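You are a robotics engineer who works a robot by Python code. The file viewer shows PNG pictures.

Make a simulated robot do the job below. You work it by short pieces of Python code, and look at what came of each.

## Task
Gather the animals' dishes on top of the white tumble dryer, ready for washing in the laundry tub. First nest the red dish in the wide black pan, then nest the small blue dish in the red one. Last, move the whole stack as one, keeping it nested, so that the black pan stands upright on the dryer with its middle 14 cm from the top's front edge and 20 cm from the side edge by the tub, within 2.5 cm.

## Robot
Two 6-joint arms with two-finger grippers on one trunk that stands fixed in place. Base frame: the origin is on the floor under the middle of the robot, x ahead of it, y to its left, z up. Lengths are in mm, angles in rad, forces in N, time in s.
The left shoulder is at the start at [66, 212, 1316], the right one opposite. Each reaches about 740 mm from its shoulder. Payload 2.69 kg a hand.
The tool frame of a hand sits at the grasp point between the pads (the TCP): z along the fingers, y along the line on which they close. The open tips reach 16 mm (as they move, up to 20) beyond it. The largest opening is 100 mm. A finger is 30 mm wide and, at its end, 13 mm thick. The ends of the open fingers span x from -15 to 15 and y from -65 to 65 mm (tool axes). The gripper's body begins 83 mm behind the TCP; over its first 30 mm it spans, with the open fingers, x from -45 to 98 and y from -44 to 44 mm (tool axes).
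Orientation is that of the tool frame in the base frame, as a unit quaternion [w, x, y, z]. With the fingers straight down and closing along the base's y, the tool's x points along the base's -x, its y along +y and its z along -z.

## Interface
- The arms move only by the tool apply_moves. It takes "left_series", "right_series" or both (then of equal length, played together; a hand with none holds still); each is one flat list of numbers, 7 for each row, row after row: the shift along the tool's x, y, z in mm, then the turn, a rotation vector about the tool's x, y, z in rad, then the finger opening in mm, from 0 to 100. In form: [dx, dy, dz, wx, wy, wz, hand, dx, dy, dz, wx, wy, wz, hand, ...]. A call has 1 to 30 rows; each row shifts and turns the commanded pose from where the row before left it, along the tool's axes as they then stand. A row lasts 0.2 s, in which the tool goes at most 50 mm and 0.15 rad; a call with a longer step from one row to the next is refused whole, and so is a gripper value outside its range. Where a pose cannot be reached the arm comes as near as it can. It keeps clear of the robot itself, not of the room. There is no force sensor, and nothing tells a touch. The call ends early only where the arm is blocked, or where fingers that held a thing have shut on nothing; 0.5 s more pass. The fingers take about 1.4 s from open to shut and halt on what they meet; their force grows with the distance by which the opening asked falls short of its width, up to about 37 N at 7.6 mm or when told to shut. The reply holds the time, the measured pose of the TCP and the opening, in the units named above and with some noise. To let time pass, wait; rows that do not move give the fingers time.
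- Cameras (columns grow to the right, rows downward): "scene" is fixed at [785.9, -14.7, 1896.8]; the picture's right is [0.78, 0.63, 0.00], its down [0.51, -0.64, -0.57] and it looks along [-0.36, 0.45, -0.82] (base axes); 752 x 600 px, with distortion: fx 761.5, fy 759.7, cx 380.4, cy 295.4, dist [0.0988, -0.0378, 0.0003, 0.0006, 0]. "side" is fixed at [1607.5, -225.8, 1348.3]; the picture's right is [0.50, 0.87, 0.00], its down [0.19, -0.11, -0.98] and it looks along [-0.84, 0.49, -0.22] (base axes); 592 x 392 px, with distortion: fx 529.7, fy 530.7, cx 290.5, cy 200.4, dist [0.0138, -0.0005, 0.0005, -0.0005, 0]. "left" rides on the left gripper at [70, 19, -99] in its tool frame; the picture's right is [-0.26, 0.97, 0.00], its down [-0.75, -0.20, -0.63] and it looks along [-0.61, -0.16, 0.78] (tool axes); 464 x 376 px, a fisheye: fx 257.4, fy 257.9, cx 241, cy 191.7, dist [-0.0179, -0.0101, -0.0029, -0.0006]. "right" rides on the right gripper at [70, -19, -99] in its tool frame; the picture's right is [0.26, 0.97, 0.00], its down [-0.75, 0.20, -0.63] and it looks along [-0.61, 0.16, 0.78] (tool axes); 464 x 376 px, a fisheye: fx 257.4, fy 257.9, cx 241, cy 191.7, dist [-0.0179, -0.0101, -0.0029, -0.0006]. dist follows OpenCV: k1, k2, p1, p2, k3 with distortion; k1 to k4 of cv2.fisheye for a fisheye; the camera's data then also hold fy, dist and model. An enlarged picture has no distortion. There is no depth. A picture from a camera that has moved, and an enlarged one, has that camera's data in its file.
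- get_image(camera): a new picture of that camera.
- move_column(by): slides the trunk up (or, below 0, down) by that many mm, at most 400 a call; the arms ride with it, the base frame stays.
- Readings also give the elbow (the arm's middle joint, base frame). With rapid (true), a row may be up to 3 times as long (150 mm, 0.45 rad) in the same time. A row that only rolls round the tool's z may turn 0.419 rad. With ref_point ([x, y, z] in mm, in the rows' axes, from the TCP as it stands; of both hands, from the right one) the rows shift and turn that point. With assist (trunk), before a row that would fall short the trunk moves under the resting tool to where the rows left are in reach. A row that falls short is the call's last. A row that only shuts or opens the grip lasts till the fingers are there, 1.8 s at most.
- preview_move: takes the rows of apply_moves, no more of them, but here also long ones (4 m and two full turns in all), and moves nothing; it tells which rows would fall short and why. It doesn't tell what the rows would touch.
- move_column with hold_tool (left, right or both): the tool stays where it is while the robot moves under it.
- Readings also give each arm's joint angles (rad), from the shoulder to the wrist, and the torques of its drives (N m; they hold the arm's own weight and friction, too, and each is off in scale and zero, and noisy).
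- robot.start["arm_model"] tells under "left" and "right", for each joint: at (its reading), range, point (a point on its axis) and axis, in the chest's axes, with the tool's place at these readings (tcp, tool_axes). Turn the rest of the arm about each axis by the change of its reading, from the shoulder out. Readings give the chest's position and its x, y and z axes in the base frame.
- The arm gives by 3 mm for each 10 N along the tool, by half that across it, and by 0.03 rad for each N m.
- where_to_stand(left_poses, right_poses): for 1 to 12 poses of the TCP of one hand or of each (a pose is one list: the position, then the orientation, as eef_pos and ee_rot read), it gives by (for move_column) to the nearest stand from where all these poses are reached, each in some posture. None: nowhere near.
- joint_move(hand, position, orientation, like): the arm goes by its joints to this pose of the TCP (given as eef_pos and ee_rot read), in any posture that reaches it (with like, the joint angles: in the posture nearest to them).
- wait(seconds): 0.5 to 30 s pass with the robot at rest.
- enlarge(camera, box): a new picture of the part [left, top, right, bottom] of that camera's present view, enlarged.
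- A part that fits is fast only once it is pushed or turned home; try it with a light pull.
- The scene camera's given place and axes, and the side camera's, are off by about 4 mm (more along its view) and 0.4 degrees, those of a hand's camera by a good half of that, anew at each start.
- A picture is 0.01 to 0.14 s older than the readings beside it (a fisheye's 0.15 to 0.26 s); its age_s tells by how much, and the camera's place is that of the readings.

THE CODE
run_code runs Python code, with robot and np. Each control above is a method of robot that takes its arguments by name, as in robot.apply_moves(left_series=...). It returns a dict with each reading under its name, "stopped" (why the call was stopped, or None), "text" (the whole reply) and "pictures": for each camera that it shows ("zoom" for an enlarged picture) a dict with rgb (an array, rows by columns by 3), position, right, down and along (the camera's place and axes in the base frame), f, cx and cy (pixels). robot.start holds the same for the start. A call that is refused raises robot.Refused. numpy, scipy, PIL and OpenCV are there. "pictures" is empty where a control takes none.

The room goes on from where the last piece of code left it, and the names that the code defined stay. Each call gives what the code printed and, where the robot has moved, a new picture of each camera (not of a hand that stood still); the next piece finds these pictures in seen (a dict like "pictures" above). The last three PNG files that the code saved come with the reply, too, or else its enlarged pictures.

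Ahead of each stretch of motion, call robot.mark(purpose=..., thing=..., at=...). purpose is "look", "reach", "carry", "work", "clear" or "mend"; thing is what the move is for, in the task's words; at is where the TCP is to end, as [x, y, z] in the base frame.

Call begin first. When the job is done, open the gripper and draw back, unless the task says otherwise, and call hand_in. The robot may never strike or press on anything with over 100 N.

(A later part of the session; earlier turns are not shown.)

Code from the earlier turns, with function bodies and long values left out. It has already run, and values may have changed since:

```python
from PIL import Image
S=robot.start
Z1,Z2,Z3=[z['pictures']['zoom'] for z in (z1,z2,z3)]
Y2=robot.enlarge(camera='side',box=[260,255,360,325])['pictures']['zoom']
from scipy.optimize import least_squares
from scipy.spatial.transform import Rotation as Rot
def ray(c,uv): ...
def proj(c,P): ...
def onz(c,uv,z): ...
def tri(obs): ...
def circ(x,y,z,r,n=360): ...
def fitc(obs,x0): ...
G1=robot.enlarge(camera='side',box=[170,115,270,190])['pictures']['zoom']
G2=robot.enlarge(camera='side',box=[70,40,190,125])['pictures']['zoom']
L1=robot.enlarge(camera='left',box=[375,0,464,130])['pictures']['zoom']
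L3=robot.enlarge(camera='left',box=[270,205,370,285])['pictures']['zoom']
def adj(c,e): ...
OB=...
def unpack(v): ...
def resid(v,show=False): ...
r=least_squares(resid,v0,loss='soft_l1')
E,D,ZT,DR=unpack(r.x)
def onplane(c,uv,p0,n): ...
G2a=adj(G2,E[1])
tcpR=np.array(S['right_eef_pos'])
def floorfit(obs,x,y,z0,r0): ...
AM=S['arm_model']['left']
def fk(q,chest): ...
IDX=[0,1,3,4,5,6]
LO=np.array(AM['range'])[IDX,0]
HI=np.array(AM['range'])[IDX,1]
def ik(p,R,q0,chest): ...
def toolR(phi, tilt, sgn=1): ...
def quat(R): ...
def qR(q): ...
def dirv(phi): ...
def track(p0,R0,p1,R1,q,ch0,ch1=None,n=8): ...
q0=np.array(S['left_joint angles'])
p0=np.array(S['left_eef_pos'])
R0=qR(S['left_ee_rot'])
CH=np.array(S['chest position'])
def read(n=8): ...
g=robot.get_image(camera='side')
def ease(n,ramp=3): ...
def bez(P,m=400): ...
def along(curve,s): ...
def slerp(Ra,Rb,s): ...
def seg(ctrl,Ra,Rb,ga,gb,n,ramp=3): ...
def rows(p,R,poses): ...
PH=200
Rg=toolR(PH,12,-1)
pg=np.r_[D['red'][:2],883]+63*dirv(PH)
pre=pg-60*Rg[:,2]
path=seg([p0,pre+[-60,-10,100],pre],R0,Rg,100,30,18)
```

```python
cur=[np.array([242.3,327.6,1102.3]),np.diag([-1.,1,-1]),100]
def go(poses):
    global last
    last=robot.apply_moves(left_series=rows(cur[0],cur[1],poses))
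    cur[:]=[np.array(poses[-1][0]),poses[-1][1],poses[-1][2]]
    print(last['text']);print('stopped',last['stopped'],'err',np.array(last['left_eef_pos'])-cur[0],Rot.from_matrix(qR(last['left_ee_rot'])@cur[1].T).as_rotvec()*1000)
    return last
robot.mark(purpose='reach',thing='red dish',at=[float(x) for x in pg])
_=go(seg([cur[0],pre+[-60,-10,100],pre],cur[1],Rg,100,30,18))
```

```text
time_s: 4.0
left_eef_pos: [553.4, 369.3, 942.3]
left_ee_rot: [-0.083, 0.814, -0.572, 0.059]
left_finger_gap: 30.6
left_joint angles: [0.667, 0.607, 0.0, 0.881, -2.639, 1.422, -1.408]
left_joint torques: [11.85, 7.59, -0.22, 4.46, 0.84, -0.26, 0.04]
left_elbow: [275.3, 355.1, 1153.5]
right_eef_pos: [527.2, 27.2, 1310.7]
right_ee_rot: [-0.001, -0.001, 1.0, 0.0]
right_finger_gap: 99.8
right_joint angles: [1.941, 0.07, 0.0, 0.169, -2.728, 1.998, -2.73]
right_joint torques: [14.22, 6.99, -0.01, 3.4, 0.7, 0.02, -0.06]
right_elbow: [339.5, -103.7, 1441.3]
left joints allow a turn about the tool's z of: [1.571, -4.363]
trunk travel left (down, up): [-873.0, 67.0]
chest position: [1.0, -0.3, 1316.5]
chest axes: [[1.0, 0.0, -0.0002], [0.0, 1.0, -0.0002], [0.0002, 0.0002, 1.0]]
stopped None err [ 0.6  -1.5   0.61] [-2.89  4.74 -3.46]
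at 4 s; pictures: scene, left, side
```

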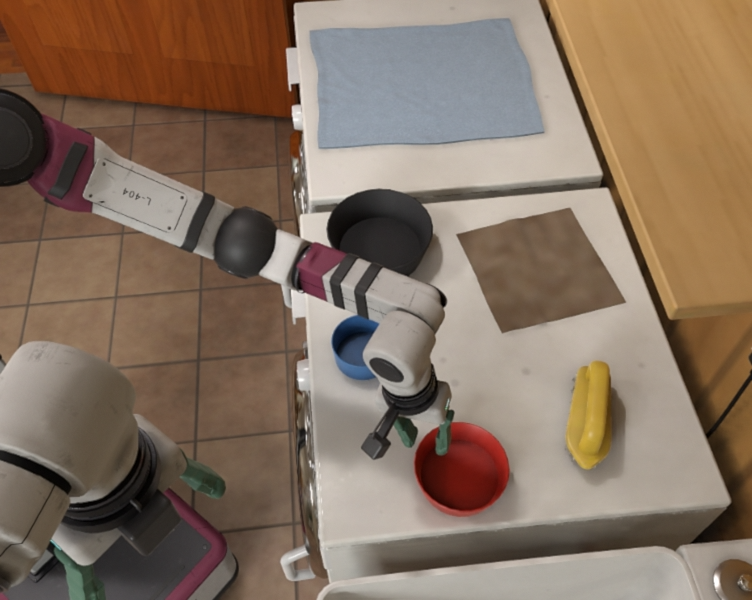

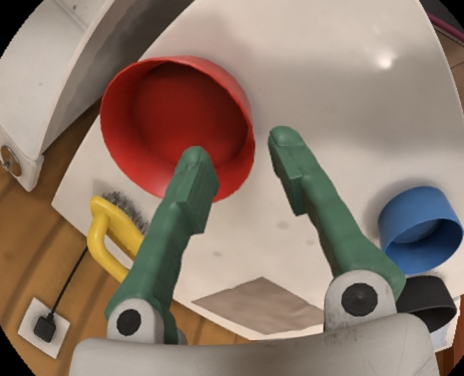

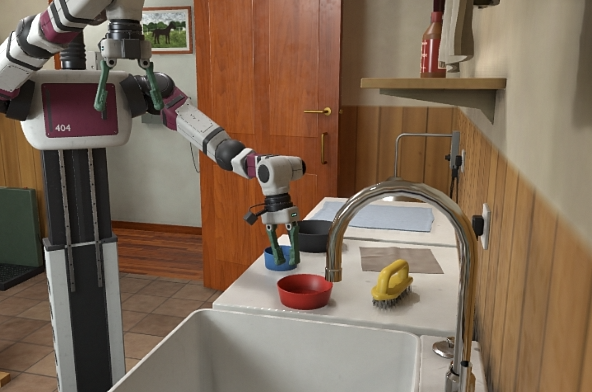

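```python
A1=robot.enlarge(camera='scene',box=[380,400,530,540])['pictures']['zoom']
A2=robot.enlarge(camera='side',box=[235,210,355,320])['pictures']['zoom']
A3=robot.enlarge(camera='left',box=[90,40,330,230])['pictures']['zoom']
```

```text
at 4 s; pictures: 025_zoom.png, 026_zoom.png, 027_zoom.png
```

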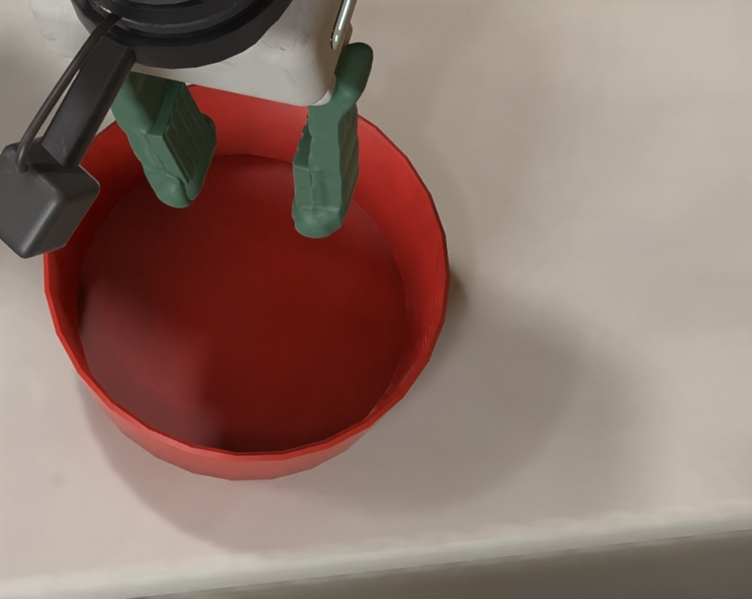

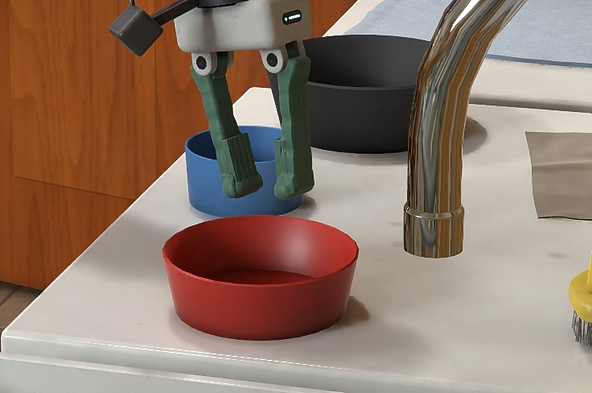

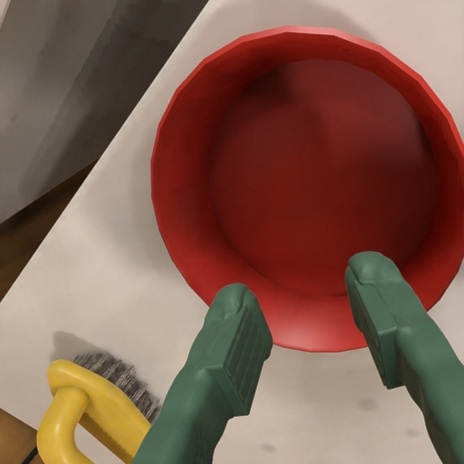

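```python
def redc():
    c=robot.get_image(camera='side')['pictures']['side'];a=c['rgb'].astype(int)[260:330,230:360]
    m=(a[...,0]>a[...,1]*2.2)&(a[...,0]>70);ys,xs=np.nonzero(m);return xs.mean()+230,ys.mean()+260,m.sum()
print(redc())
print(robot.wait(seconds=0.5)['text'])
print(redc())
A1=robot.enlarge(camera='scene',box=[350,400,500,540])['pictures']['zoom']
A2=robot.enlarge(camera='side',box=[235,210,355,320])['pictures']['zoom']
A3=robot.enlarge(camera='left',box=[130,20,400,230])['pictures']['zoom']
for i,c in enumerate((A1,A2,A3)): Image.fromarray(c['rgb']).save(f'a{i}.png')
```

```text
(np.float64(283.8530434782609), np.float64(287.52608695652174), np.int64(1150))
time_s: 4.8
left_eef_pos: [553.3, 369.5, 942.3]
left_ee_rot: [-0.085, 0.813, -0.573, 0.061]
left_finger_gap: 30.6
left_joint angles: [0.663, 0.609, 0.0, 0.885, -2.637, 1.422, -1.41]
left_joint torques: [12.19, 7.84, -0.37, 4.43, 0.81, -0.16, -0.02]
left_elbow: [268.9, 352.5, 1153.8]
right_eef_pos: [527.2, 27.2, 1310.7]
right_ee_rot: [-0.001, -0.001, 1.0, 0.0]
right_finger_gap: 99.8
right_joint angles: [1.941, 0.07, 0.0, 0.169, -2.726, 1.998, -2.73]
right_joint torques: [14.51, 7.09, -0.02, 4.02, 0.71, 0.04, -0.06]
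right_elbow: [339.5, -103.7, 1441.3]
trunk travel left (down, up): [-873.0, 67.0]
chest position: [1.1, -0.3, 1316.5]
chest axes: [[1.0, 0.0, -0.0002], [0.0, 1.0, -0.0002], [0.0002, 0.0002, 1.0]]
(np.float64(280.46153846153845), np.float64(286.82670203359856), np.int64(1131))
at 5 s; pictures: scene, side, a0.png, a1.png, a2.png
```

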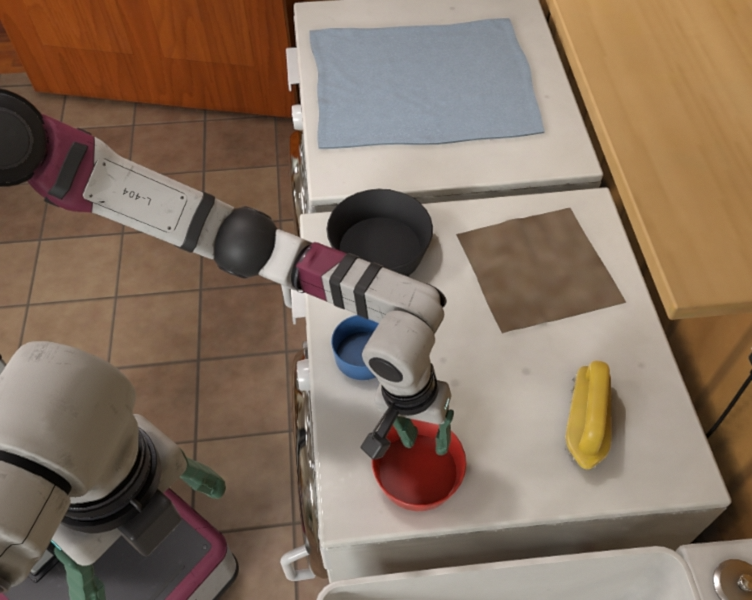

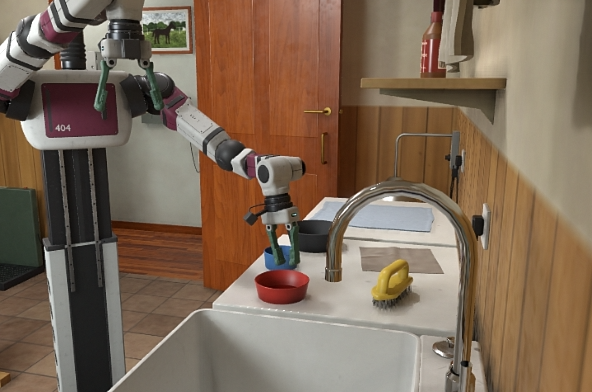

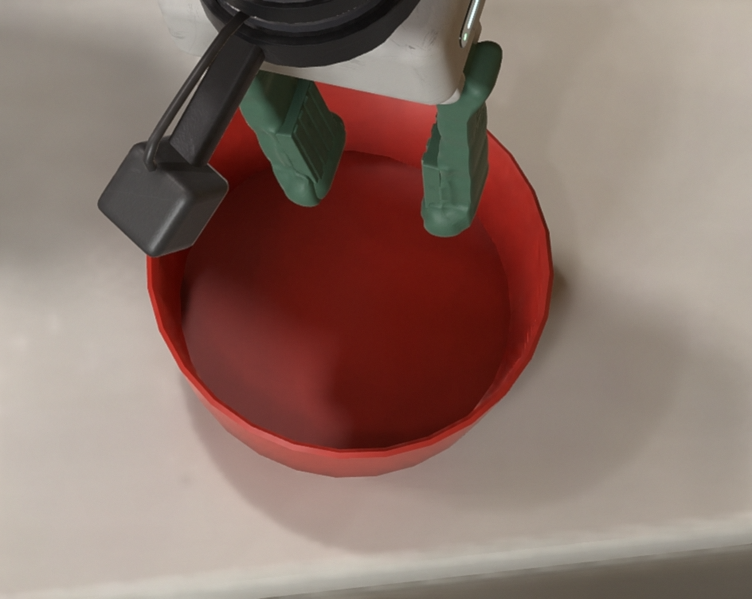

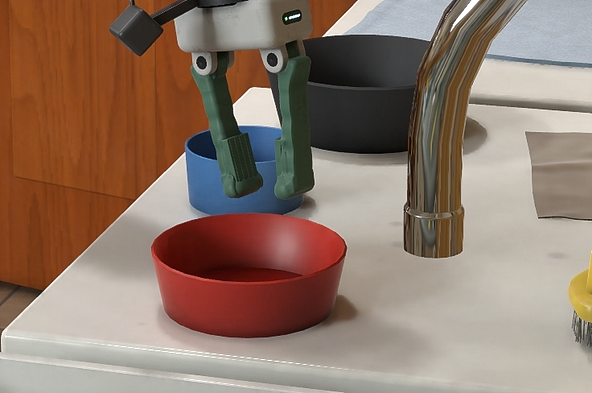

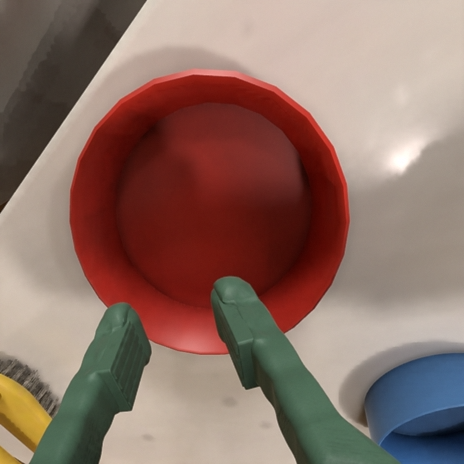

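```python
print(redc(),redc())
def Eleft(c):
    # hand camera correction, carried along with the hand
    B0=np.stack([S['pictures']['left'][k] for k in('right','down','along')],1);B=np.stack([c[k] for k in('right','down','along')],1)
    M=B@B0.T;return adj(c,np.r_[M@E[2,:3],M@E[2,3:]])
def fitxy(c,pts,z,x0):
    P=onz(c,pts,z)[:,:2];r=least_squares(lambda v:np.hypot(*(P-v[:2]).T)-v[2],x0);return r.x,np.std(r.fun).round(2)
zr=ZT+D['red'][2]
a1=[(148,290),(175,365),(241,429),(327,455),(414,445),(489,411),(540,335),(553,272),(536,195),(496,141)]
a2=[(151,247),(180,224),(250,213),(310,220),(348,246),(320,271),(250,283),(190,277)]
a3=[(70,190),(98,126),(155,78),(195,69),(276,86),(334,150),(350,222),(332,285),(215,354),(107,305),(74,251)]
print(fitxy(adj(A1,E[0]),a1,zr,[560,350,65]))
print(fitxy(adj(A2,E[1]),a2,zr,[560,350,65]))
print(fitxy(A3,a3,zr,[560,350,65]),fitxy(Eleft(A3),a3,zr,[560,350,65]))
pm=np.array(last['left_eef_pos']);Rm=qR(last['left_ee_rot'])
F1=robot.enlarge(camera='side',box=[255,215,315,275])['pictures']['zoom']
F2=robot.enlarge(camera='left',box=[150,110,340,260])['pictures']['zoom']
```

```text
(np.float64(280.3901147396293), np.float64(286.8296557811121), np.int64(1133)) (np.float64(280.37346221441123), np.float64(286.8347978910369), np.int64(1138))
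(array([558.12, 356.31,  65.81]), np.float64(0.62))
(array([558.19, 357.25,  65.34]), np.float64(0.83))
(array([553.13, 353.16,  64.48]), np.float64(0.53)) (array([552.18, 354.26,  65.42]), np.float64(0.5))
at 5 s; pictures: 037_zoom.png, 038_zoom.png
```

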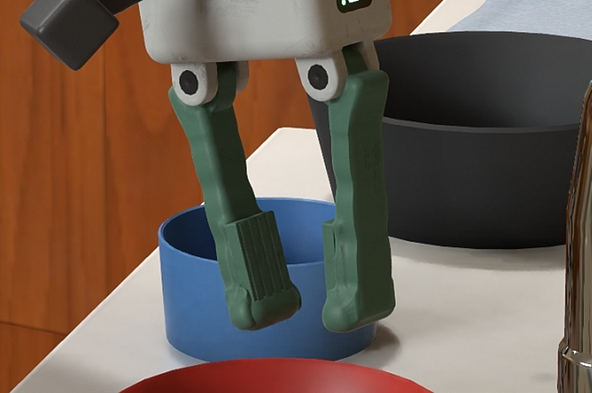

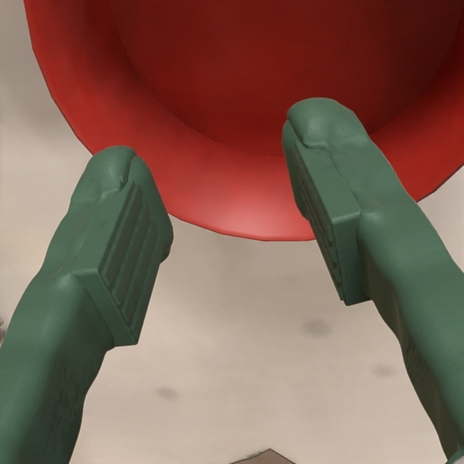

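```python
CB=np.stack([S['pictures']['left'][k] for k in('right','down','along')],1)
def toolpose(c):
    # tool pose implied by a left-camera picture
    Bt=np.array([[-0.2588,0.9659,0],[-0.7507,-0.2011,-0.6293],[-0.6079,-0.1629,0.7771]]).T
    B=np.stack([c[k] for k in('right','down','along')],1);R=Rot.from_matrix(B@Bt.T).as_matrix()
    return c['position']-R@[70,19,-99],R
for c in (S['pictures']['left'],A3,F2,robot.get_image(camera='left')['pictures']['left']):
    p,R=toolpose(c);print(p,np.array(quat(R))*100)
print(cur[0],np.array(quat(cur[1]))*100)
print(fk(last['left_joint angles'],np.array(last['chest position']))[0])
F1a=adj(F1,E[1])
tl=lambda P:(P-pm)@Rm
print('piv',tl(onplane(F1a,[(189,82),(318,77)],pm+20*Rm[:,0],Rm[:,0])))
print('outer finger',tl(onplane(F1a,[(238,222),(256,298),(262,315),(250,330),(230,318),(218,250),(200,185),(169,97)],pm+13*Rm[:,0],Rm[:,0])))
print('inner finger',tl(onplane(F1a,[(324,224),(326,295),(322,315),(338,333),(357,322),(356,250),(354,150),(360,75)],pm+13*Rm[:,0],Rm[:,0])))
P1=robot.enlarge(camera='left',box=[95,290,165,350])['pictures']['zoom']
P2=robot.enlarge(camera='left',box=[320,265,400,335])['pictures']['zoom']
A4=robot.enlarge(camera='left',box=[300,150,464,340])['pictures']['zoom']
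```

```text
[ 241.94  327.58 1101.16] [  0.05  -0.12 100.     0.01]
[551.84 368.56 942.67] [ -8.49  81.39 -57.15   6.08]
[551.84 368.56 942.67] [ -8.49  81.39 -57.15   6.08]
[551.84 368.56 942.67] [ -8.49  81.39 -57.15   6.08]
[552.8  370.8  941.69] [ -8.56  81.47 -57.04   6.  ]
[554.17 367.68 944.35]
piv [[ 20.    20.51 -76.92]
 [ 20.   -42.48 -77.12]]
outer finger [[ 13.    13.71 -23.19]
 [ 13.    10.64   5.21]
 [ 13.     8.97  11.54]
 [ 13.    16.15  17.33]
 [ 13.    25.31  13.  ]
 [ 13.    25.99 -12.63]
 [ 13.    29.96 -37.09]
 [ 13.    38.72 -70.32]]
inner finger [[ 13.   -28.23 -22.54]
 [ 13.   -23.94   3.53]
 [ 13.   -20.52  10.95]
 [ 13.   -26.89  17.44]
 [ 13.   -36.79  13.18]
 [ 13.   -41.55 -13.13]
 [ 13.   -47.81 -49.3 ]
 [ 13.   -55.93 -76.07]]
at 5 s; pictures: 040_zoom.png, 041_zoom.png, 042_zoom.png
```

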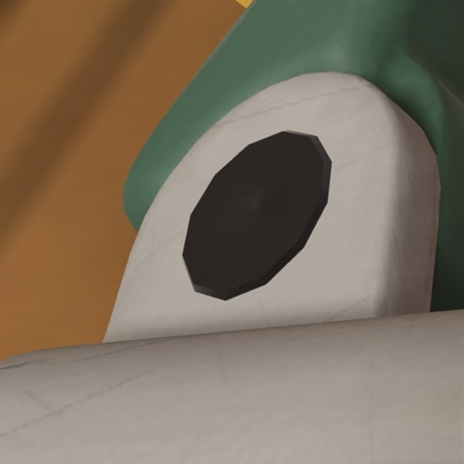

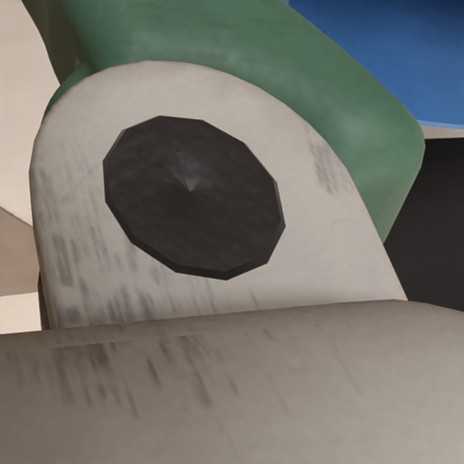

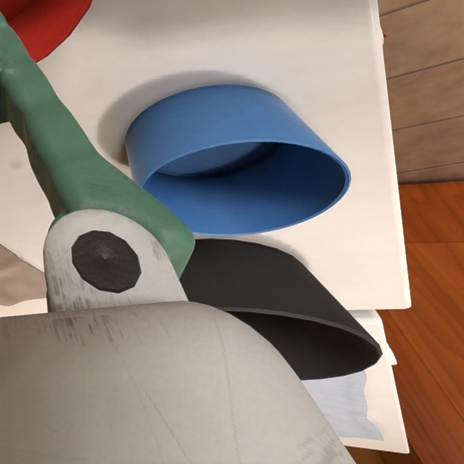

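```python
pc,Rc=toolpose(P1)
print((onplane(P1,[(255,207)],pc-31.5*Rc[:,1],Rc[:,1])-pc)@Rc,(onplane(P2,[(190,188)],pc+31.5*Rc[:,1],Rc[:,1])-pc)@Rc)
Bt=np.array([[-0.2588,0.9659,0],[-0.7507,-0.2011,-0.6293],[-0.6079,-0.1629,0.7771]]).T
def handcam(c,p,R,m):
    c=dict(c);B=R@Rot.from_rotvec(np.array(m[3:])/1000).as_matrix()@Bt
    c['position']=p+R@(np.array([70,19,-99.])+m[:3]);c['right'],c['down'],c['along']=B.T;return c
T0=(np.array([242.0,327.7,1102.1]),np.diag([-1.,1,-1]));T1=(np.array([553.1,369.0,942.5]),qR([-0.0843,0.8137,-0.572,0.0603]))
OB2=[(ci if ci!=2 else 'h0',c,ft,p) for ci,c,ft,p in OB]+[(0,A1,('red2','t'),a1),(1,A2,('red2','t'),a2),('h1',A3,('red2','t'),a3),
 ('h1',A4,('blue','t'),[(351,177),(330,152),(260,139),(200,148),(150,173),(200,234),(260,231),(320,212)]),
 ('h1',A4,('blue','b'),[(160,101),(225,84),(260,87)]),
 ('h1',A4,('pan','t'),[(382,353),(360,373),(305,380)]),
 ('h1',A4,('front',),[(379,10),(411,300)]),('h1',A3,('side',),[(147,0),(0,211)])]
def resid2(v,show=False):
    E,D,zt,(th,fo,so)=unpack(v);o=[];th=np.radians(th)
    D['red2']=np.r_[v[43:45],D['red'][2:]];dT=v[45:57].reshape(2,6);pv=v[57:60]
    T=[(t[0]+d[:3],Rot.from_rotvec(d[3:]/1000).as_matrix()@t[1]) for t,d in zip((T0,T1),dT)]
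    cam=lambda ci,c: handcam(c,*T[int(ci[1])],E[2]) if isinstance(ci,str) else adj(c,E[ci])
    for ci,c,ft,pts in OB2:
        c=cam(ci,c);pts=np.array(pts,float)
        def g(p):
            if len(ft)==2:
                x,y,h,rt,rb=D[ft[0]];z,r=(zt+h,rt) if ft[1]=='t' else (zt,rb)
                P=onz(c,p,z);return np.hypot(P[:,0]-x,P[:,1]-y)-r,P
            P=onz(c,p,zt-3)
            return ((P[:,:2]@[np.cos(th),np.sin(th)]-fo) if ft[0]=='front' else (P[:,:2]@[-np.sin(th),np.cos(th)]-so)),P
        e,P=g(pts);gr=np.hypot(g(pts+[1,0])[0]-e,g(pts+[0,1])[0]-e)
        mm=e/gr*((P-c['position'])@c['along'])/c['f']
        if show and np.sqrt(np.mean(mm**2))>.6: print(ci,ft,np.round(np.sqrt(np.mean(mm**2)),2),np.round(mm.mean(),2))
        o+=list(mm/(0.7 if len(ft)==2 else 2))
    for ci,c,ti,sx,sy,uv in [('h1',P1,1,1,-1,(255,207)),('h1',P2,1,1,1,(190,188)),(1,F1,1,1,1,(189,82)),(1,F1,1,1,-1,(318,77)),(1,G1,0,-1,-1,(238,174)),(1,G1,0,-1,1,(351,167))]:
        c=cam(ci,c);P=T[ti][0]+T[ti][1]@(pv*[sx,sy,1]);e=(proj(c,P)[0]-uv)*((P-c['position'])@c['along'])/c['f']
        if show: print('pivot',e)
        o+=list(e/.4)
    for i in range(4):
        s=1 if i<2 else .6
        o+=list(E[i,:3]/(3.5*s))+list(E[i,3:]/(6*s))
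    for d in dT: o+=list(d[:3]/.7)+list(d[3:]/1.5)
    return np.array(o)
v1=np.r_[r.x,556,355,np.zeros(12),15,31.5,-76];v1[12:18]=0
r2=least_squares(resid2,v1,loss='soft_l1',f_scale=2);resid2(r2.x,True)
E,D,ZT,DR=unpack(r2.x);print(E,D,ZT,DR,r2.x[43:],sep='\n')
print(np.sqrt(np.diag(np.linalg.inv(r2.jac.T@r2.jac)))[24:45])
th=np.radians(DR[0]);U=np.array([np.cos(th),np.sin(th)]);V=np.array([-np.sin(th),np.cos(th)])
TGT=U*(DR[1]+140)+V*(DR[2]+200);print(TGT)
```

```text
[[ 11.09 -31.5  -73.72]] [[ 16.74  31.5  -76.23]]
0 ('pan', 't') 0.78 -0.05
3 ('red', 't') 0.75 -0.28
3 ('blue', 't') 0.74 -0.35
0 ('front',) 0.85 -0.59
0 ('front',) 1.46 -0.69
h0 ('side',) 0.84 0.62
h0 ('front',) 2.26 2.17
0 ('side',) 1.04 -0.62
0 ('side',) 0.68 -0.27
0 ('red2', 't') 0.63 0.1
h1 ('pan', 't') 0.82 0.13
h1 ('side',) 0.66 0.47
pivot [ 0.17 -0.09]
pivot [-0.   -0.05]
pivot [-0.04  0.12]
pivot [-0.09  0.02]
pivot [-0.16 -0.17]
pivot [ 0.04 -0.17]
[[-2.76  4.08 -3.52  2.31  4.23 -1.19]
 [ 0.73 -3.18  2.13  3.31  0.62  1.9 ]
 [ 1.57 -1.04 -1.41  0.75 -4.33 -2.35]
 [ 0.2  -2.66 -1.7  -0.69  0.8  -1.94]]
{'pan': array([258.74, 637.72,  60.9 ,  89.83,  74.18]), 'blue': array([370.98, 454.89,  44.95,  47.61,  45.1 ]), 'red': array([621.06, 394.56,  40.56,  65.62,  57.49])}
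850.2309788231895
[  45.06  498.48 -230.8 ]
[555.6  354.61  -0.09  -0.24  -0.34   0.39  -1.26  -0.09   0.15   0.48   0.6   -0.75  -0.57   0.43  12.92  31.85 -75.55]
[0.86 1.01 0.46 0.27 0.45 0.65 0.69 0.39 0.16 0.3  0.78 0.79 0.41 0.18 0.34 1.93 0.16 0.88 2.06 0.7  0.72]
[472.78 430.22]
at 5 s; pictures: none, as the robot has not moved
```

```python
RED=r2.x[43:45];MOUNT=E[2]
BIAS=np.array([0.4,-1.3,1.0])   # measured minus commanded
Rg=toolR(200,8,-1)
pg=np.r_[RED,ZT+40.6-11.5]+62.3*dirv(200)-8*Rg[:,2]-BIAS
path=seg([cur[0],pg-56*Rg[:,2],pg-50*Rg[:,2],pg],cur[1],Rg,30,30,9)
for p,_,_ in path: print(p-pg)
robot.mark(purpose='reach',thing='red dish',at=[float(x) for x in pg])
_=go(path)
```

```text
[53.62 34.41 55.43]
[44.96 29.14 55.35]
[31.22 20.76 54.85]
[16.05 11.47 53.02]
[ 2.12  2.79 46.47]
[-2.89 -0.78 30.24]
[-1.8  -0.64 14.19]
[-0.54 -0.2   4.13]
[0. 0. 0.]
time_s: 7.0
left_eef_pos: [494.8, 334.5, 885.8]
left_ee_rot: [-0.058, 0.818, -0.571, 0.041]
left_finger_gap: 30.6
left_joint angles: [0.463, 0.527, 0.0, 1.091, -2.676, 1.457, -1.321]
left_joint torques: [10.14, 6.2, -0.32, 4.75, 0.74, -0.17, 0.04]
left_elbow: [227.2, 345.1, 1110.2]
right_eef_pos: [527.1, 27.3, 1310.7]
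right_ee_rot: [-0.001, -0.001, 1.0, 0.0]
right_finger_gap: 99.8
right_joint angles: [1.939, 0.07, 0.0, 0.173, -2.728, 2.0, -2.73]
right_joint torques: [13.64, 6.68, -0.06, 3.66, 0.72, 0.04, -0.05]
right_elbow: [339.5, -103.7, 1441.3]
left joints allow a turn about the tool's z of: [1.571, -4.189]
trunk travel left (down, up): [-873.0, 67.0]
chest position: [1.0, -0.2, 1316.5]
chest axes: [[1.0, 0.0, -0.0001], [0.0, 1.0, -0.0002], [0.0001, 0.0002, 1.0]]
stopped None err [-0.81  0.28 -0.45] [ 0.08 -2.67  2.85]
at 7 s; pictures: scene, left, side
```

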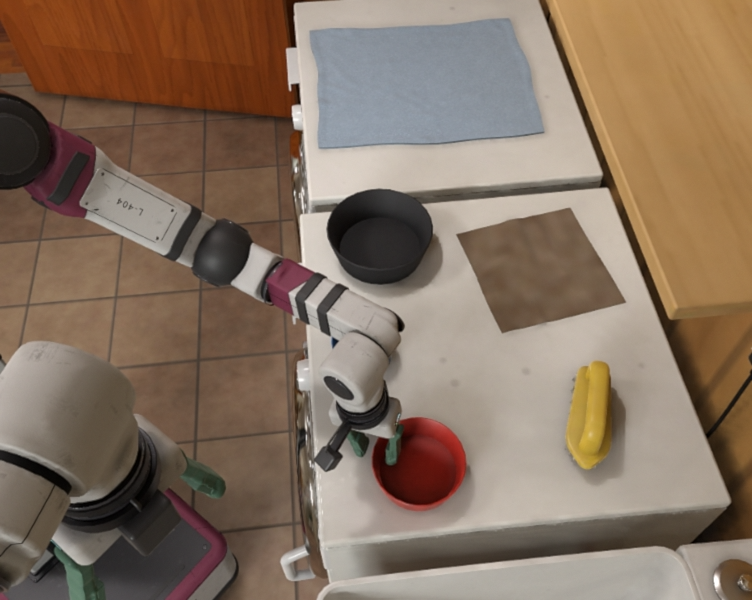

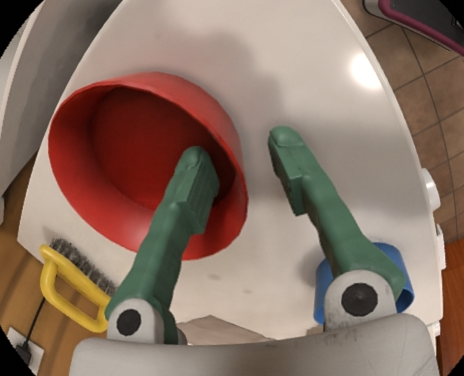

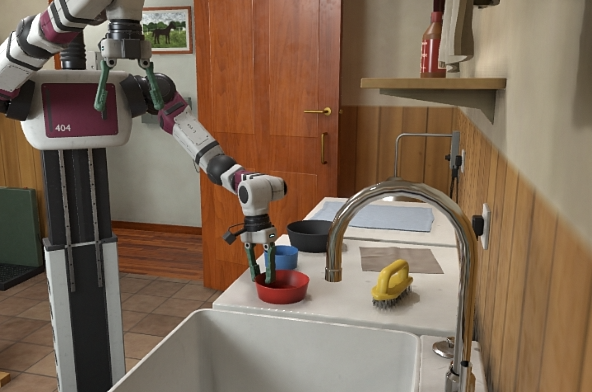

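```python
_=go([(cur[0],cur[1],0)])
B1=robot.enlarge(camera='side',box=[235,235,320,310])['pictures']['zoom']
B2=robot.enlarge(camera='left',box=[150,80,340,270])['pictures']['zoom']
for i,c in enumerate((B1,B2)): Image.fromarray(c['rgb']).save(f'b{i}.png')
```

```text
time_s: 8.3
left_eef_pos: [494.9, 334.6, 885.3]
left_ee_rot: [-0.057, 0.818, -0.571, 0.042]
left_finger_gap: 2.9
left_joint angles: [0.464, 0.527, 0.0, 1.087, -2.674, 1.456, -1.321]
left_joint torques: [11.1, 6.55, -0.55, 4.35, 0.81, -0.12, 0.0]
left_elbow: [227.2, 345.1, 1110.2]
right_eef_pos: [527.3, 27.2, 1310.6]
right_ee_rot: [-0.001, -0.001, 1.0, 0.0]
right_finger_gap: 99.8
right_joint angles: [1.939, 0.07, 0.0, 0.171, -2.726, 2.0, -2.73]
right_joint torques: [14.22, 6.72, -0.12, 3.84, 0.65, 0.02, -0.1]
right_elbow: [339.5, -103.7, 1441.3]
left joints allow a turn about the tool's z of: [1.571, -4.189]
trunk travel left (down, up): [-873.0, 67.0]
chest position: [1.2, -0.2, 1316.5]
chest axes: [[1.0, 0.0, -0.0003], [0.0, 1.0, -0.0002], [0.0003, 0.0002, 1.0]]
stopped None err [-0.71  0.38 -0.95] [-2.7  -3.16  2.65]
at 8 s; pictures: scene, left, side, b0.png, b1.png
```

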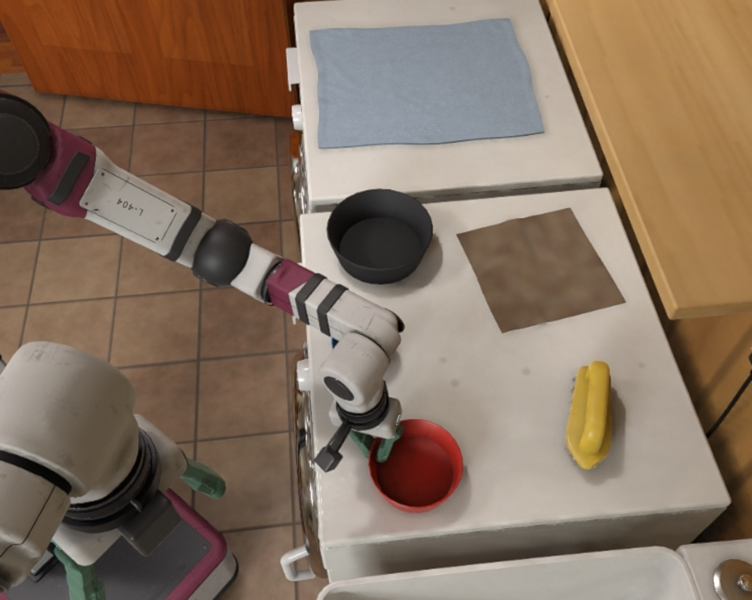

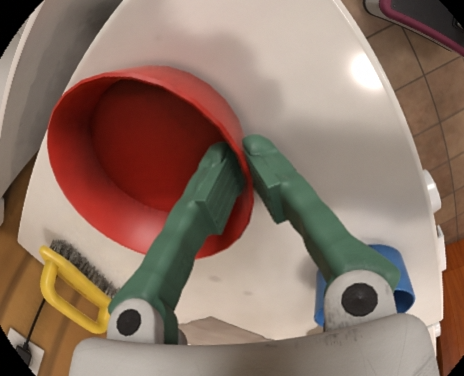

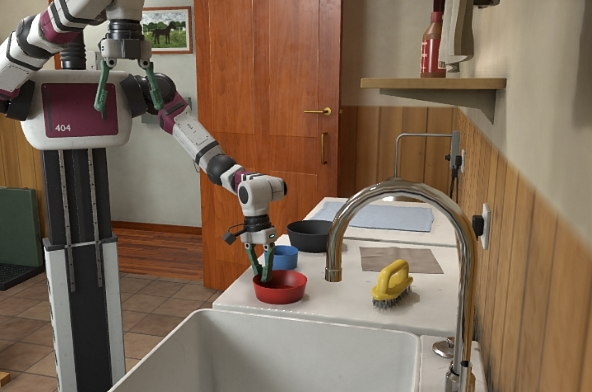

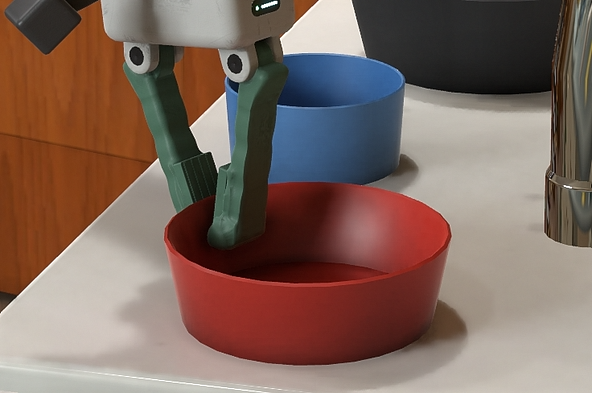

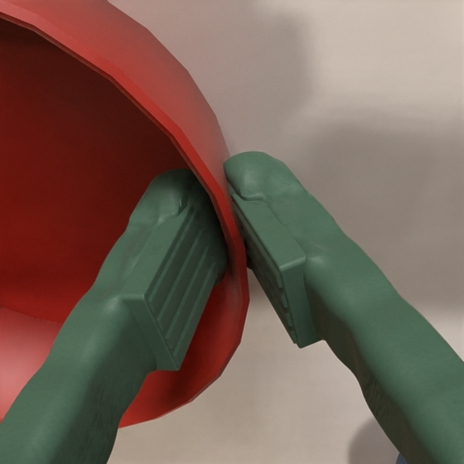

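```python
PHP=222
Rp=toolR(PHP,8,-1)
pp=np.r_[D['pan'][:2],cur[0][2]+7]+(63.5-9)*dirv(PHP)
robot.mark(purpose='carry',thing='red dish',at=[float(x) for x in pp])
up=cur[0]+[-12,14,90]
_=go(seg([cur[0],cur[0]+[0,0,70],up],cur[1],cur[1],0,0,7))
B1=robot.enlarge(camera='side',box=[235,195,325,275])['pictures']['zoom']
B2=robot.enlarge(camera='scene',box=[345,390,485,520])['pictures']['zoom']
for i,c in enumerate((B1,B2)): Image.fromarray(c['rgb']).save(f'b{i}.png')
```

```text
time_s: 10.2
left_eef_pos: [483.2, 347.8, 975.7]
left_ee_rot: [-0.058, 0.818, -0.571, 0.041]
left_finger_gap: 2.9
left_joint angles: [0.471, 0.682, 0.0, 1.372, -2.524, 1.733, -1.218]
left_joint torques: [10.79, 7.23, -0.31, 3.77, 0.74, -0.22, -0.05]
left_elbow: [222.4, 378.9, 1133.2]
right_eef_pos: [527.3, 27.3, 1310.6]
right_ee_rot: [-0.001, -0.001, 1.0, 0.0]
right_finger_gap: 99.8
right_joint angles: [1.939, 0.07, 0.0, 0.171, -2.726, 2.0, -2.73]
right_joint torques: [14.22, 7.01, 0.33, 4.23, 0.68, 0.06, -0.1]
right_elbow: [339.5, -103.7, 1441.3]
left joints allow a turn about the tool's z of: [1.745, -4.189]
trunk travel left (down, up): [-873.0, 67.0]
chest position: [1.2, -0.1, 1316.5]
chest axes: [[1.0, 0.0, -0.0003], [0.0, 1.0, -0.0003], [0.0003, 0.0003, 1.0]]
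stopped None err [-0.41 -0.42 -0.55] [ 0.08 -2.67  2.85]
at 10 s; pictures: scene, left, side, b0.png, b1.png
```

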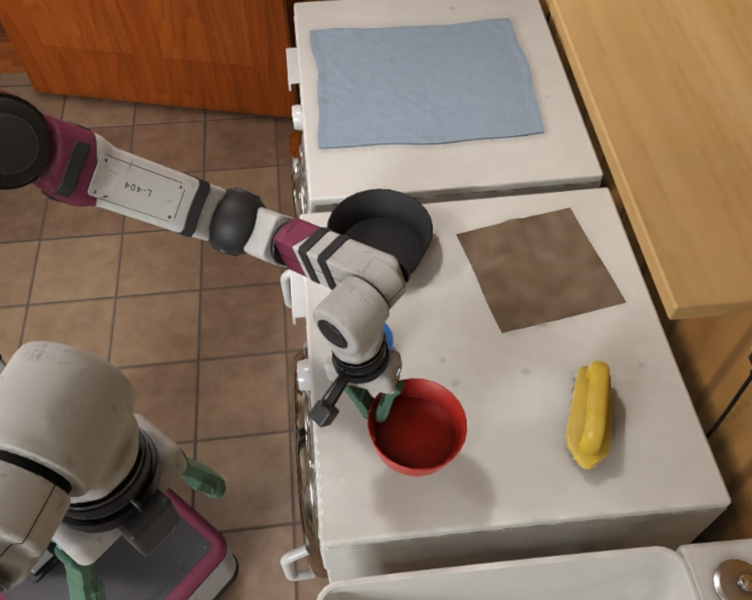

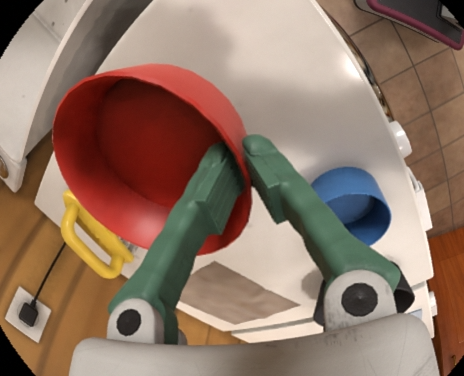

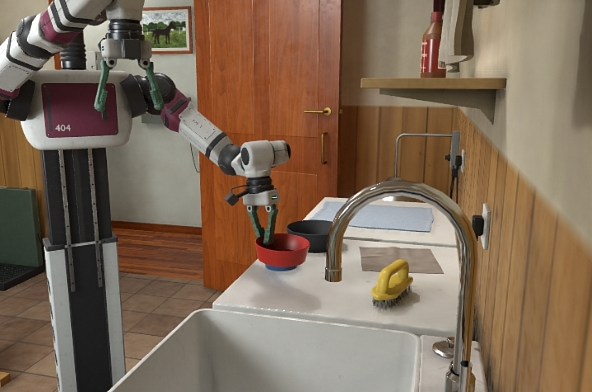

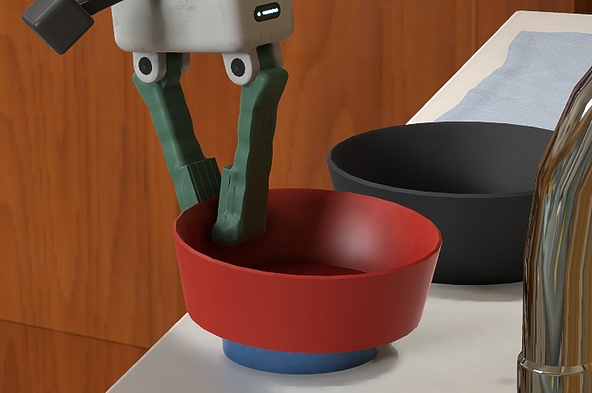

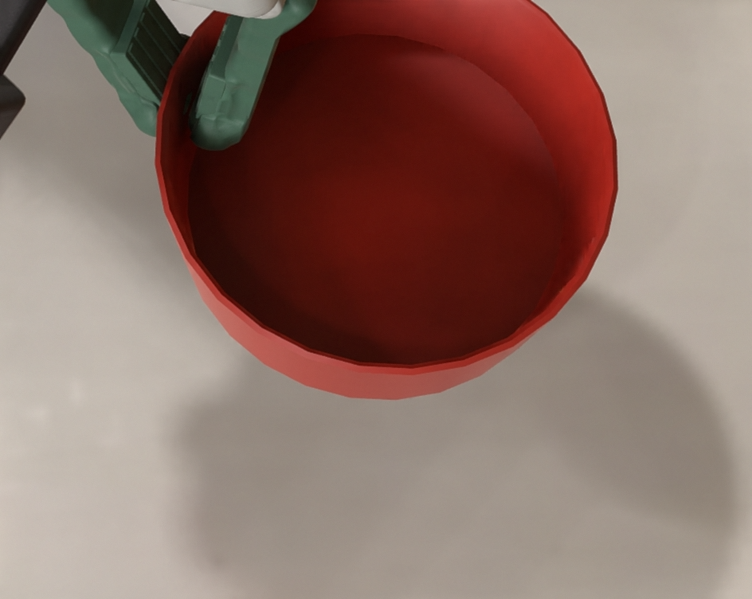

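```python
def fitring(obs,x0,rad):
    def res(v):
        n=np.array([v[3],v[4],1.]);n/=np.linalg.norm(n);o=[]
        for c,pts in obs:
            pts=np.array(pts,float)
            g=lambda p:np.linalg.norm(onplane(c,p,v[:3],n)-v[:3],axis=1)-rad
            e=g(pts);gr=np.hypot(g(pts+[1,0])-e,g(pts+[0,1])-e)
            o+=list(e/gr*np.linalg.norm(v[:3]-c['position'])/c['f'])
        return np.array(o)
    r=least_squares(res,np.r_[x0,0,0],x_scale=[1,1,1,.01,.01]);n=np.r_[r.x[3:],1]
    return r.x[:3],n/np.linalg.norm(n),np.std(r.fun)
pm=np.array(last['left_eef_pos']);Rm=qR(last['left_ee_rot'])
hc=handcam(seen['left'],pm,Rm,MOUNT)
c,n,e=fitring([(adj(B1,E[1]),[(173,227),(200,202),(300,188),(380,199),(442,239),(410,266),(320,278),(230,266),(190,250)]),
 (adj(B2,E[0]),[(155,162),(172,231),(216,297),(296,352),(414,374),(510,349),(584,284),(618,187),(602,84),(544,8),(172,69)]),
 (hc,[(52,130),(66,95),(100,75),(70,190),(110,230),(140,246),(251,195),(230,243)])],pm+[60,20,3],65.5)
print(c,n*57.3,e)
ct=(c-pm)@Rm;nt=n@Rm;print(ct,nt)
print('droop',np.degrees(-n@dirv(200)),'side',np.degrees(n@dirv(290)))
# level placing orientation
Rp=toolR(PHP,9,-1);print((Rp@nt)*57.3,Rp@ct,Rp@(ct-40.6*nt))
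base_t=ct-40.6*nt
want=np.r_[D['pan'][:2],857]-8.5*dirv(PHP)
pp=want-Rp@base_t;print(pp)
over=pp+[0,0,70]+4*dirv(PHP)
path=seg([cur[0],(cur[0]+over)/2+[10,10,15],over+[10,-10,20],over],cur[1],Rp,0,0,15)
print(robot.preview_move(left_series=rows(cur[0],cur[1],path+seg([over,pp],Rp,Rp,0,0,5)))['text'])
```

```text
[542.99 363.21 978.37] [ 3.35  1.25 57.19] 0.48045328122931474
[  6.15 -61.2    6.07] [ 0.   -0.2  -0.98]
droop 3.576291305594924 side -0.023791248854027162
[ 2.05  1.8  57.24] [49.74 36.51  3.58] [ 48.29  35.24 -36.97]
[216.77 608.17 893.97]
every row is in reach
at 10 s; pictures: scene, side
```

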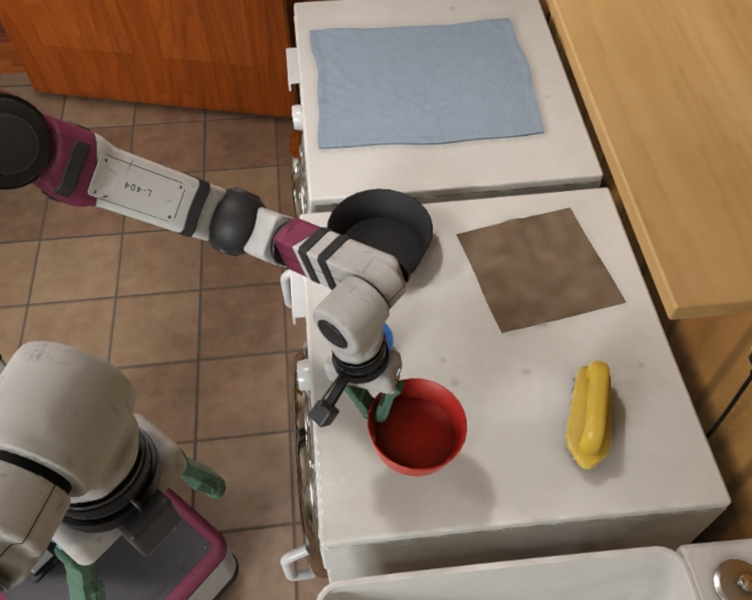

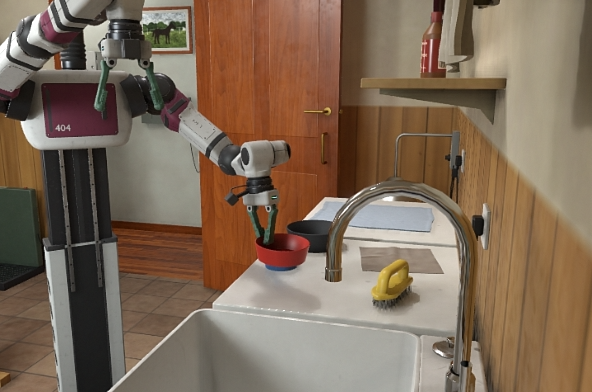

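```python
robot.mark(purpose='carry',thing='red dish',at=[float(x) for x in pp])
_=go(path)
B1=robot.enlarge(camera='side',box=[262,180,352,260])['pictures']['zoom']
B2=robot.enlarge(camera='scene',box=[300,150,460,295])['pictures']['zoom']
B3=robot.enlarge(camera='left',box=[130,30,350,260])['pictures']['zoom']
for i,c in enumerate((B1,B2,B3)): Image.fromarray(c['rgb']).save(f'b{i}.png')
```

```text
time_s: 13.6
left_eef_pos: [214.0, 606.3, 963.9]
left_ee_rot: [-0.071, 0.91, -0.407, 0.028]
left_finger_gap: 2.9
left_joint angles: [-0.639, 1.461, 0.0, 1.244, -1.424, 0.834, -1.431]
left_joint torques: [2.06, 11.23, -0.31, -0.11, 0.64, -0.09, -0.01]
left_elbow: [11.5, 493.4, 1293.2]
right_eef_pos: [527.3, 27.6, 1310.6]
right_ee_rot: [-0.001, -0.001, 1.0, 0.0]
right_finger_gap: 99.8
right_joint angles: [1.939, 0.07, 0.0, 0.173, -2.726, 2.0, -2.73]
right_joint torques: [14.04, 6.63, 0.32, 4.33, 0.71, 0.02, -0.02]
right_elbow: [339.5, -103.7, 1441.3]
left joints allow a turn about the tool's z of: [1.571, -4.363]
trunk travel left (down, up): [-873.0, 67.0]
chest position: [1.2, 0.1, 1316.5]
chest axes: [[1.0, 0.0, -0.0003], [0.0, 1.0, -0.0005], [0.0003, 0.0005, 1.0]]
stopped None err [ 0.2   0.81 -0.07] [ 2.14  7.85 -2.84]
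at 14 s; pictures: scene, left, side, b0.png, b1.png, b2.png
```

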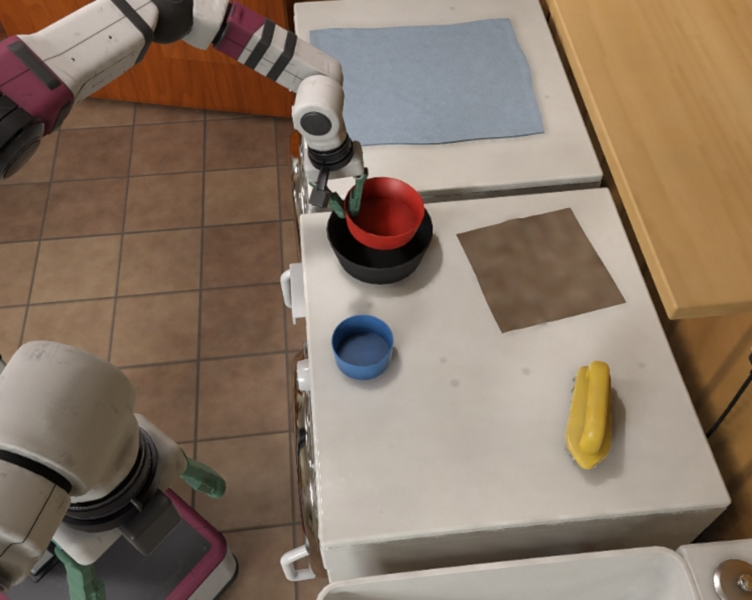

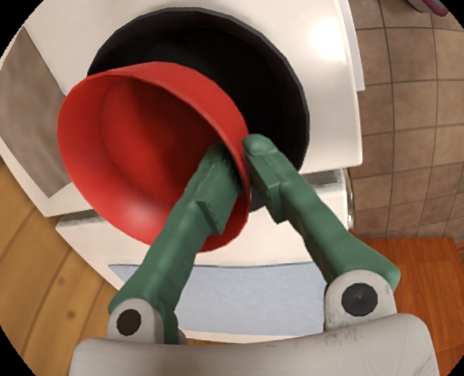

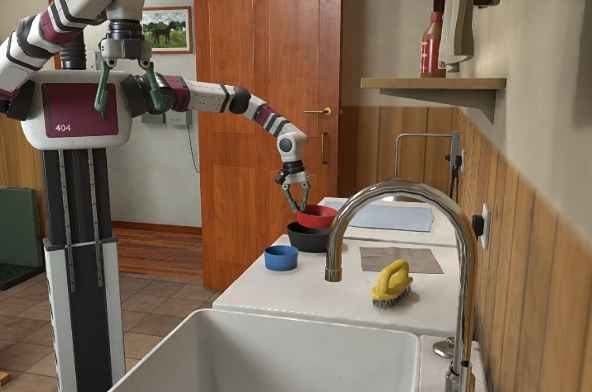

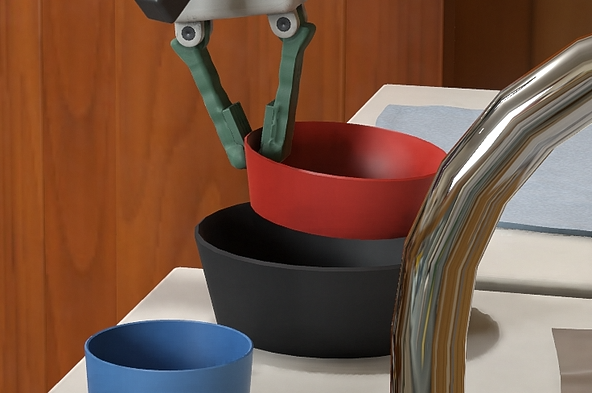

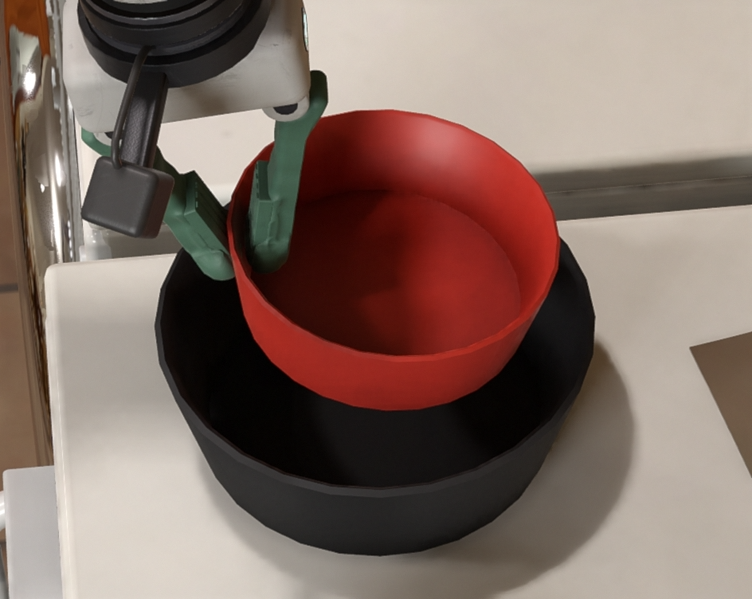

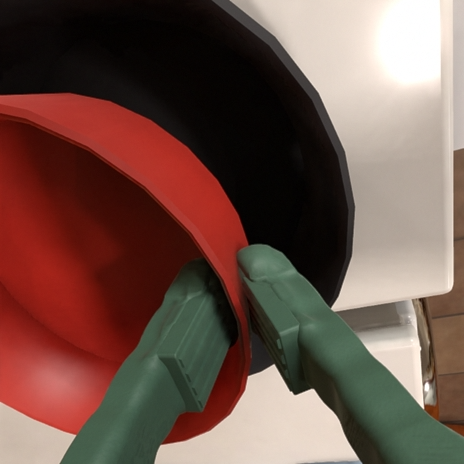

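```python
pm=np.array(last['left_eef_pos']);Rm=qR(last['left_ee_rot'])
hc=handcam(seen['left'],pm,Rm,MOUNT);h3=handcam(B3,pm,Rm,MOUNT)
c,n,e=fitring([(adj(B1,E[1]),[(244,140),(260,128),(320,121),(380,127),(430,143),(400,180),(350,179),(300,171),(260,156)]),
 (adj(B2,E[0]),[(227,220),(246,170),(325,117),(392,109),(462,125),(520,163),(553,215),(559,250),(542,303),(498,341),(432,360),(358,355),(292,325),(245,276)]),
 (hc,[(57,130),(68,95),(100,73),(75,186),(110,223),(140,241)])],pm+[50,36,0],65.5)
print(c,n*57.3,e);ct=(c-pm)@Rm;nt=n@Rm;print(ct,nt)
print('droop',np.degrees(-n@dirv(PHP)),'side',np.degrees(n@dirv(PHP+90)))
zp=ZT+D['pan'][2]
print('pan hand',fitxy(hc,[(88,70),(110,37),(150,12),(190,7),(235,17),(275,46),(302,88),(310,128),(302,165),(258,210)],zp,[258,637,90]))
print('pan scene',fitxy(adj(B2,E[0]),[(155,323),(164,364),(205,438),(284,485),(379,498),(427,492),(512,456),(572,392),(595,318),(587,278),(178,253)],zp,[258,637,90]))
print('pan inner',fitxy(adj(B2,E[0]),[(163,322),(172,361),(212,431),(288,476),(379,488),(425,483),(506,448),(564,387),(586,317)],zp,[258,637,86]))
tl=lambda P:(P-pm)@Rm
B1a=adj(B1,E[1])
print('piv',tl(onplane(B1a,[(189,32),(284,24)],pm+12.9*Rm[:,0],Rm[:,0])))
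FO=tl(onplane(B1a,[(240,169),(231,163),(215,127),(200,93),(171,45)],pm+9*Rm[:,0],Rm[:,0]));print(FO)
print(floorfit([(adj(Z1,E[0]),[(375,228),(215,355),(537,340),(250,272),(490,266)]),(handcam(L1,*T0,MOUNT),[(294,280),(260,360),(200,402),(262,245)])],*D['pan'][:2],855,70))
a=Z1['rgb'].astype(float);Image.fromarray(np.clip(a*3.5,0,255).astype('uint8')).save('c0.png')
a=B3['rgb'].astype(float);Image.fromarray(np.clip(a*7,0,255).astype('uint8')).save('c1.png')
```

```text
[264.36 643.31 964.28] [ 4.87  3.56 56.98] 0.44413043932446405
[  6.01 -61.55   9.05] [ 0.   -0.25 -0.97]
droop 5.998771339826058 side 0.6123452276955074
pan hand (array([256.12, 636.27,  87.78]), np.float64(0.25))
pan scene (array([258.93, 637.19,  89.39]), np.float64(1.1))
pan inner (array([258.33, 637.31,  85.35]), np.float64(0.97))
piv [[ 12.9   30.34 -76.87]
 [ 12.9  -33.31 -76.28]]
[[  9.    11.11  15.31]
 [  9.    16.57  10.94]
 [  9.    23.77 -13.36]
 [  9.    30.48 -36.25]
 [  9.    45.22 -68.96]]
(array([858.98,  69.83]), array([-0.93, -0.1 ,  1.03,  0.52, -0.72, -1.34,  2.55, -1.36,  0.36]))
at 14 s; pictures: c0.png, c1.png
```

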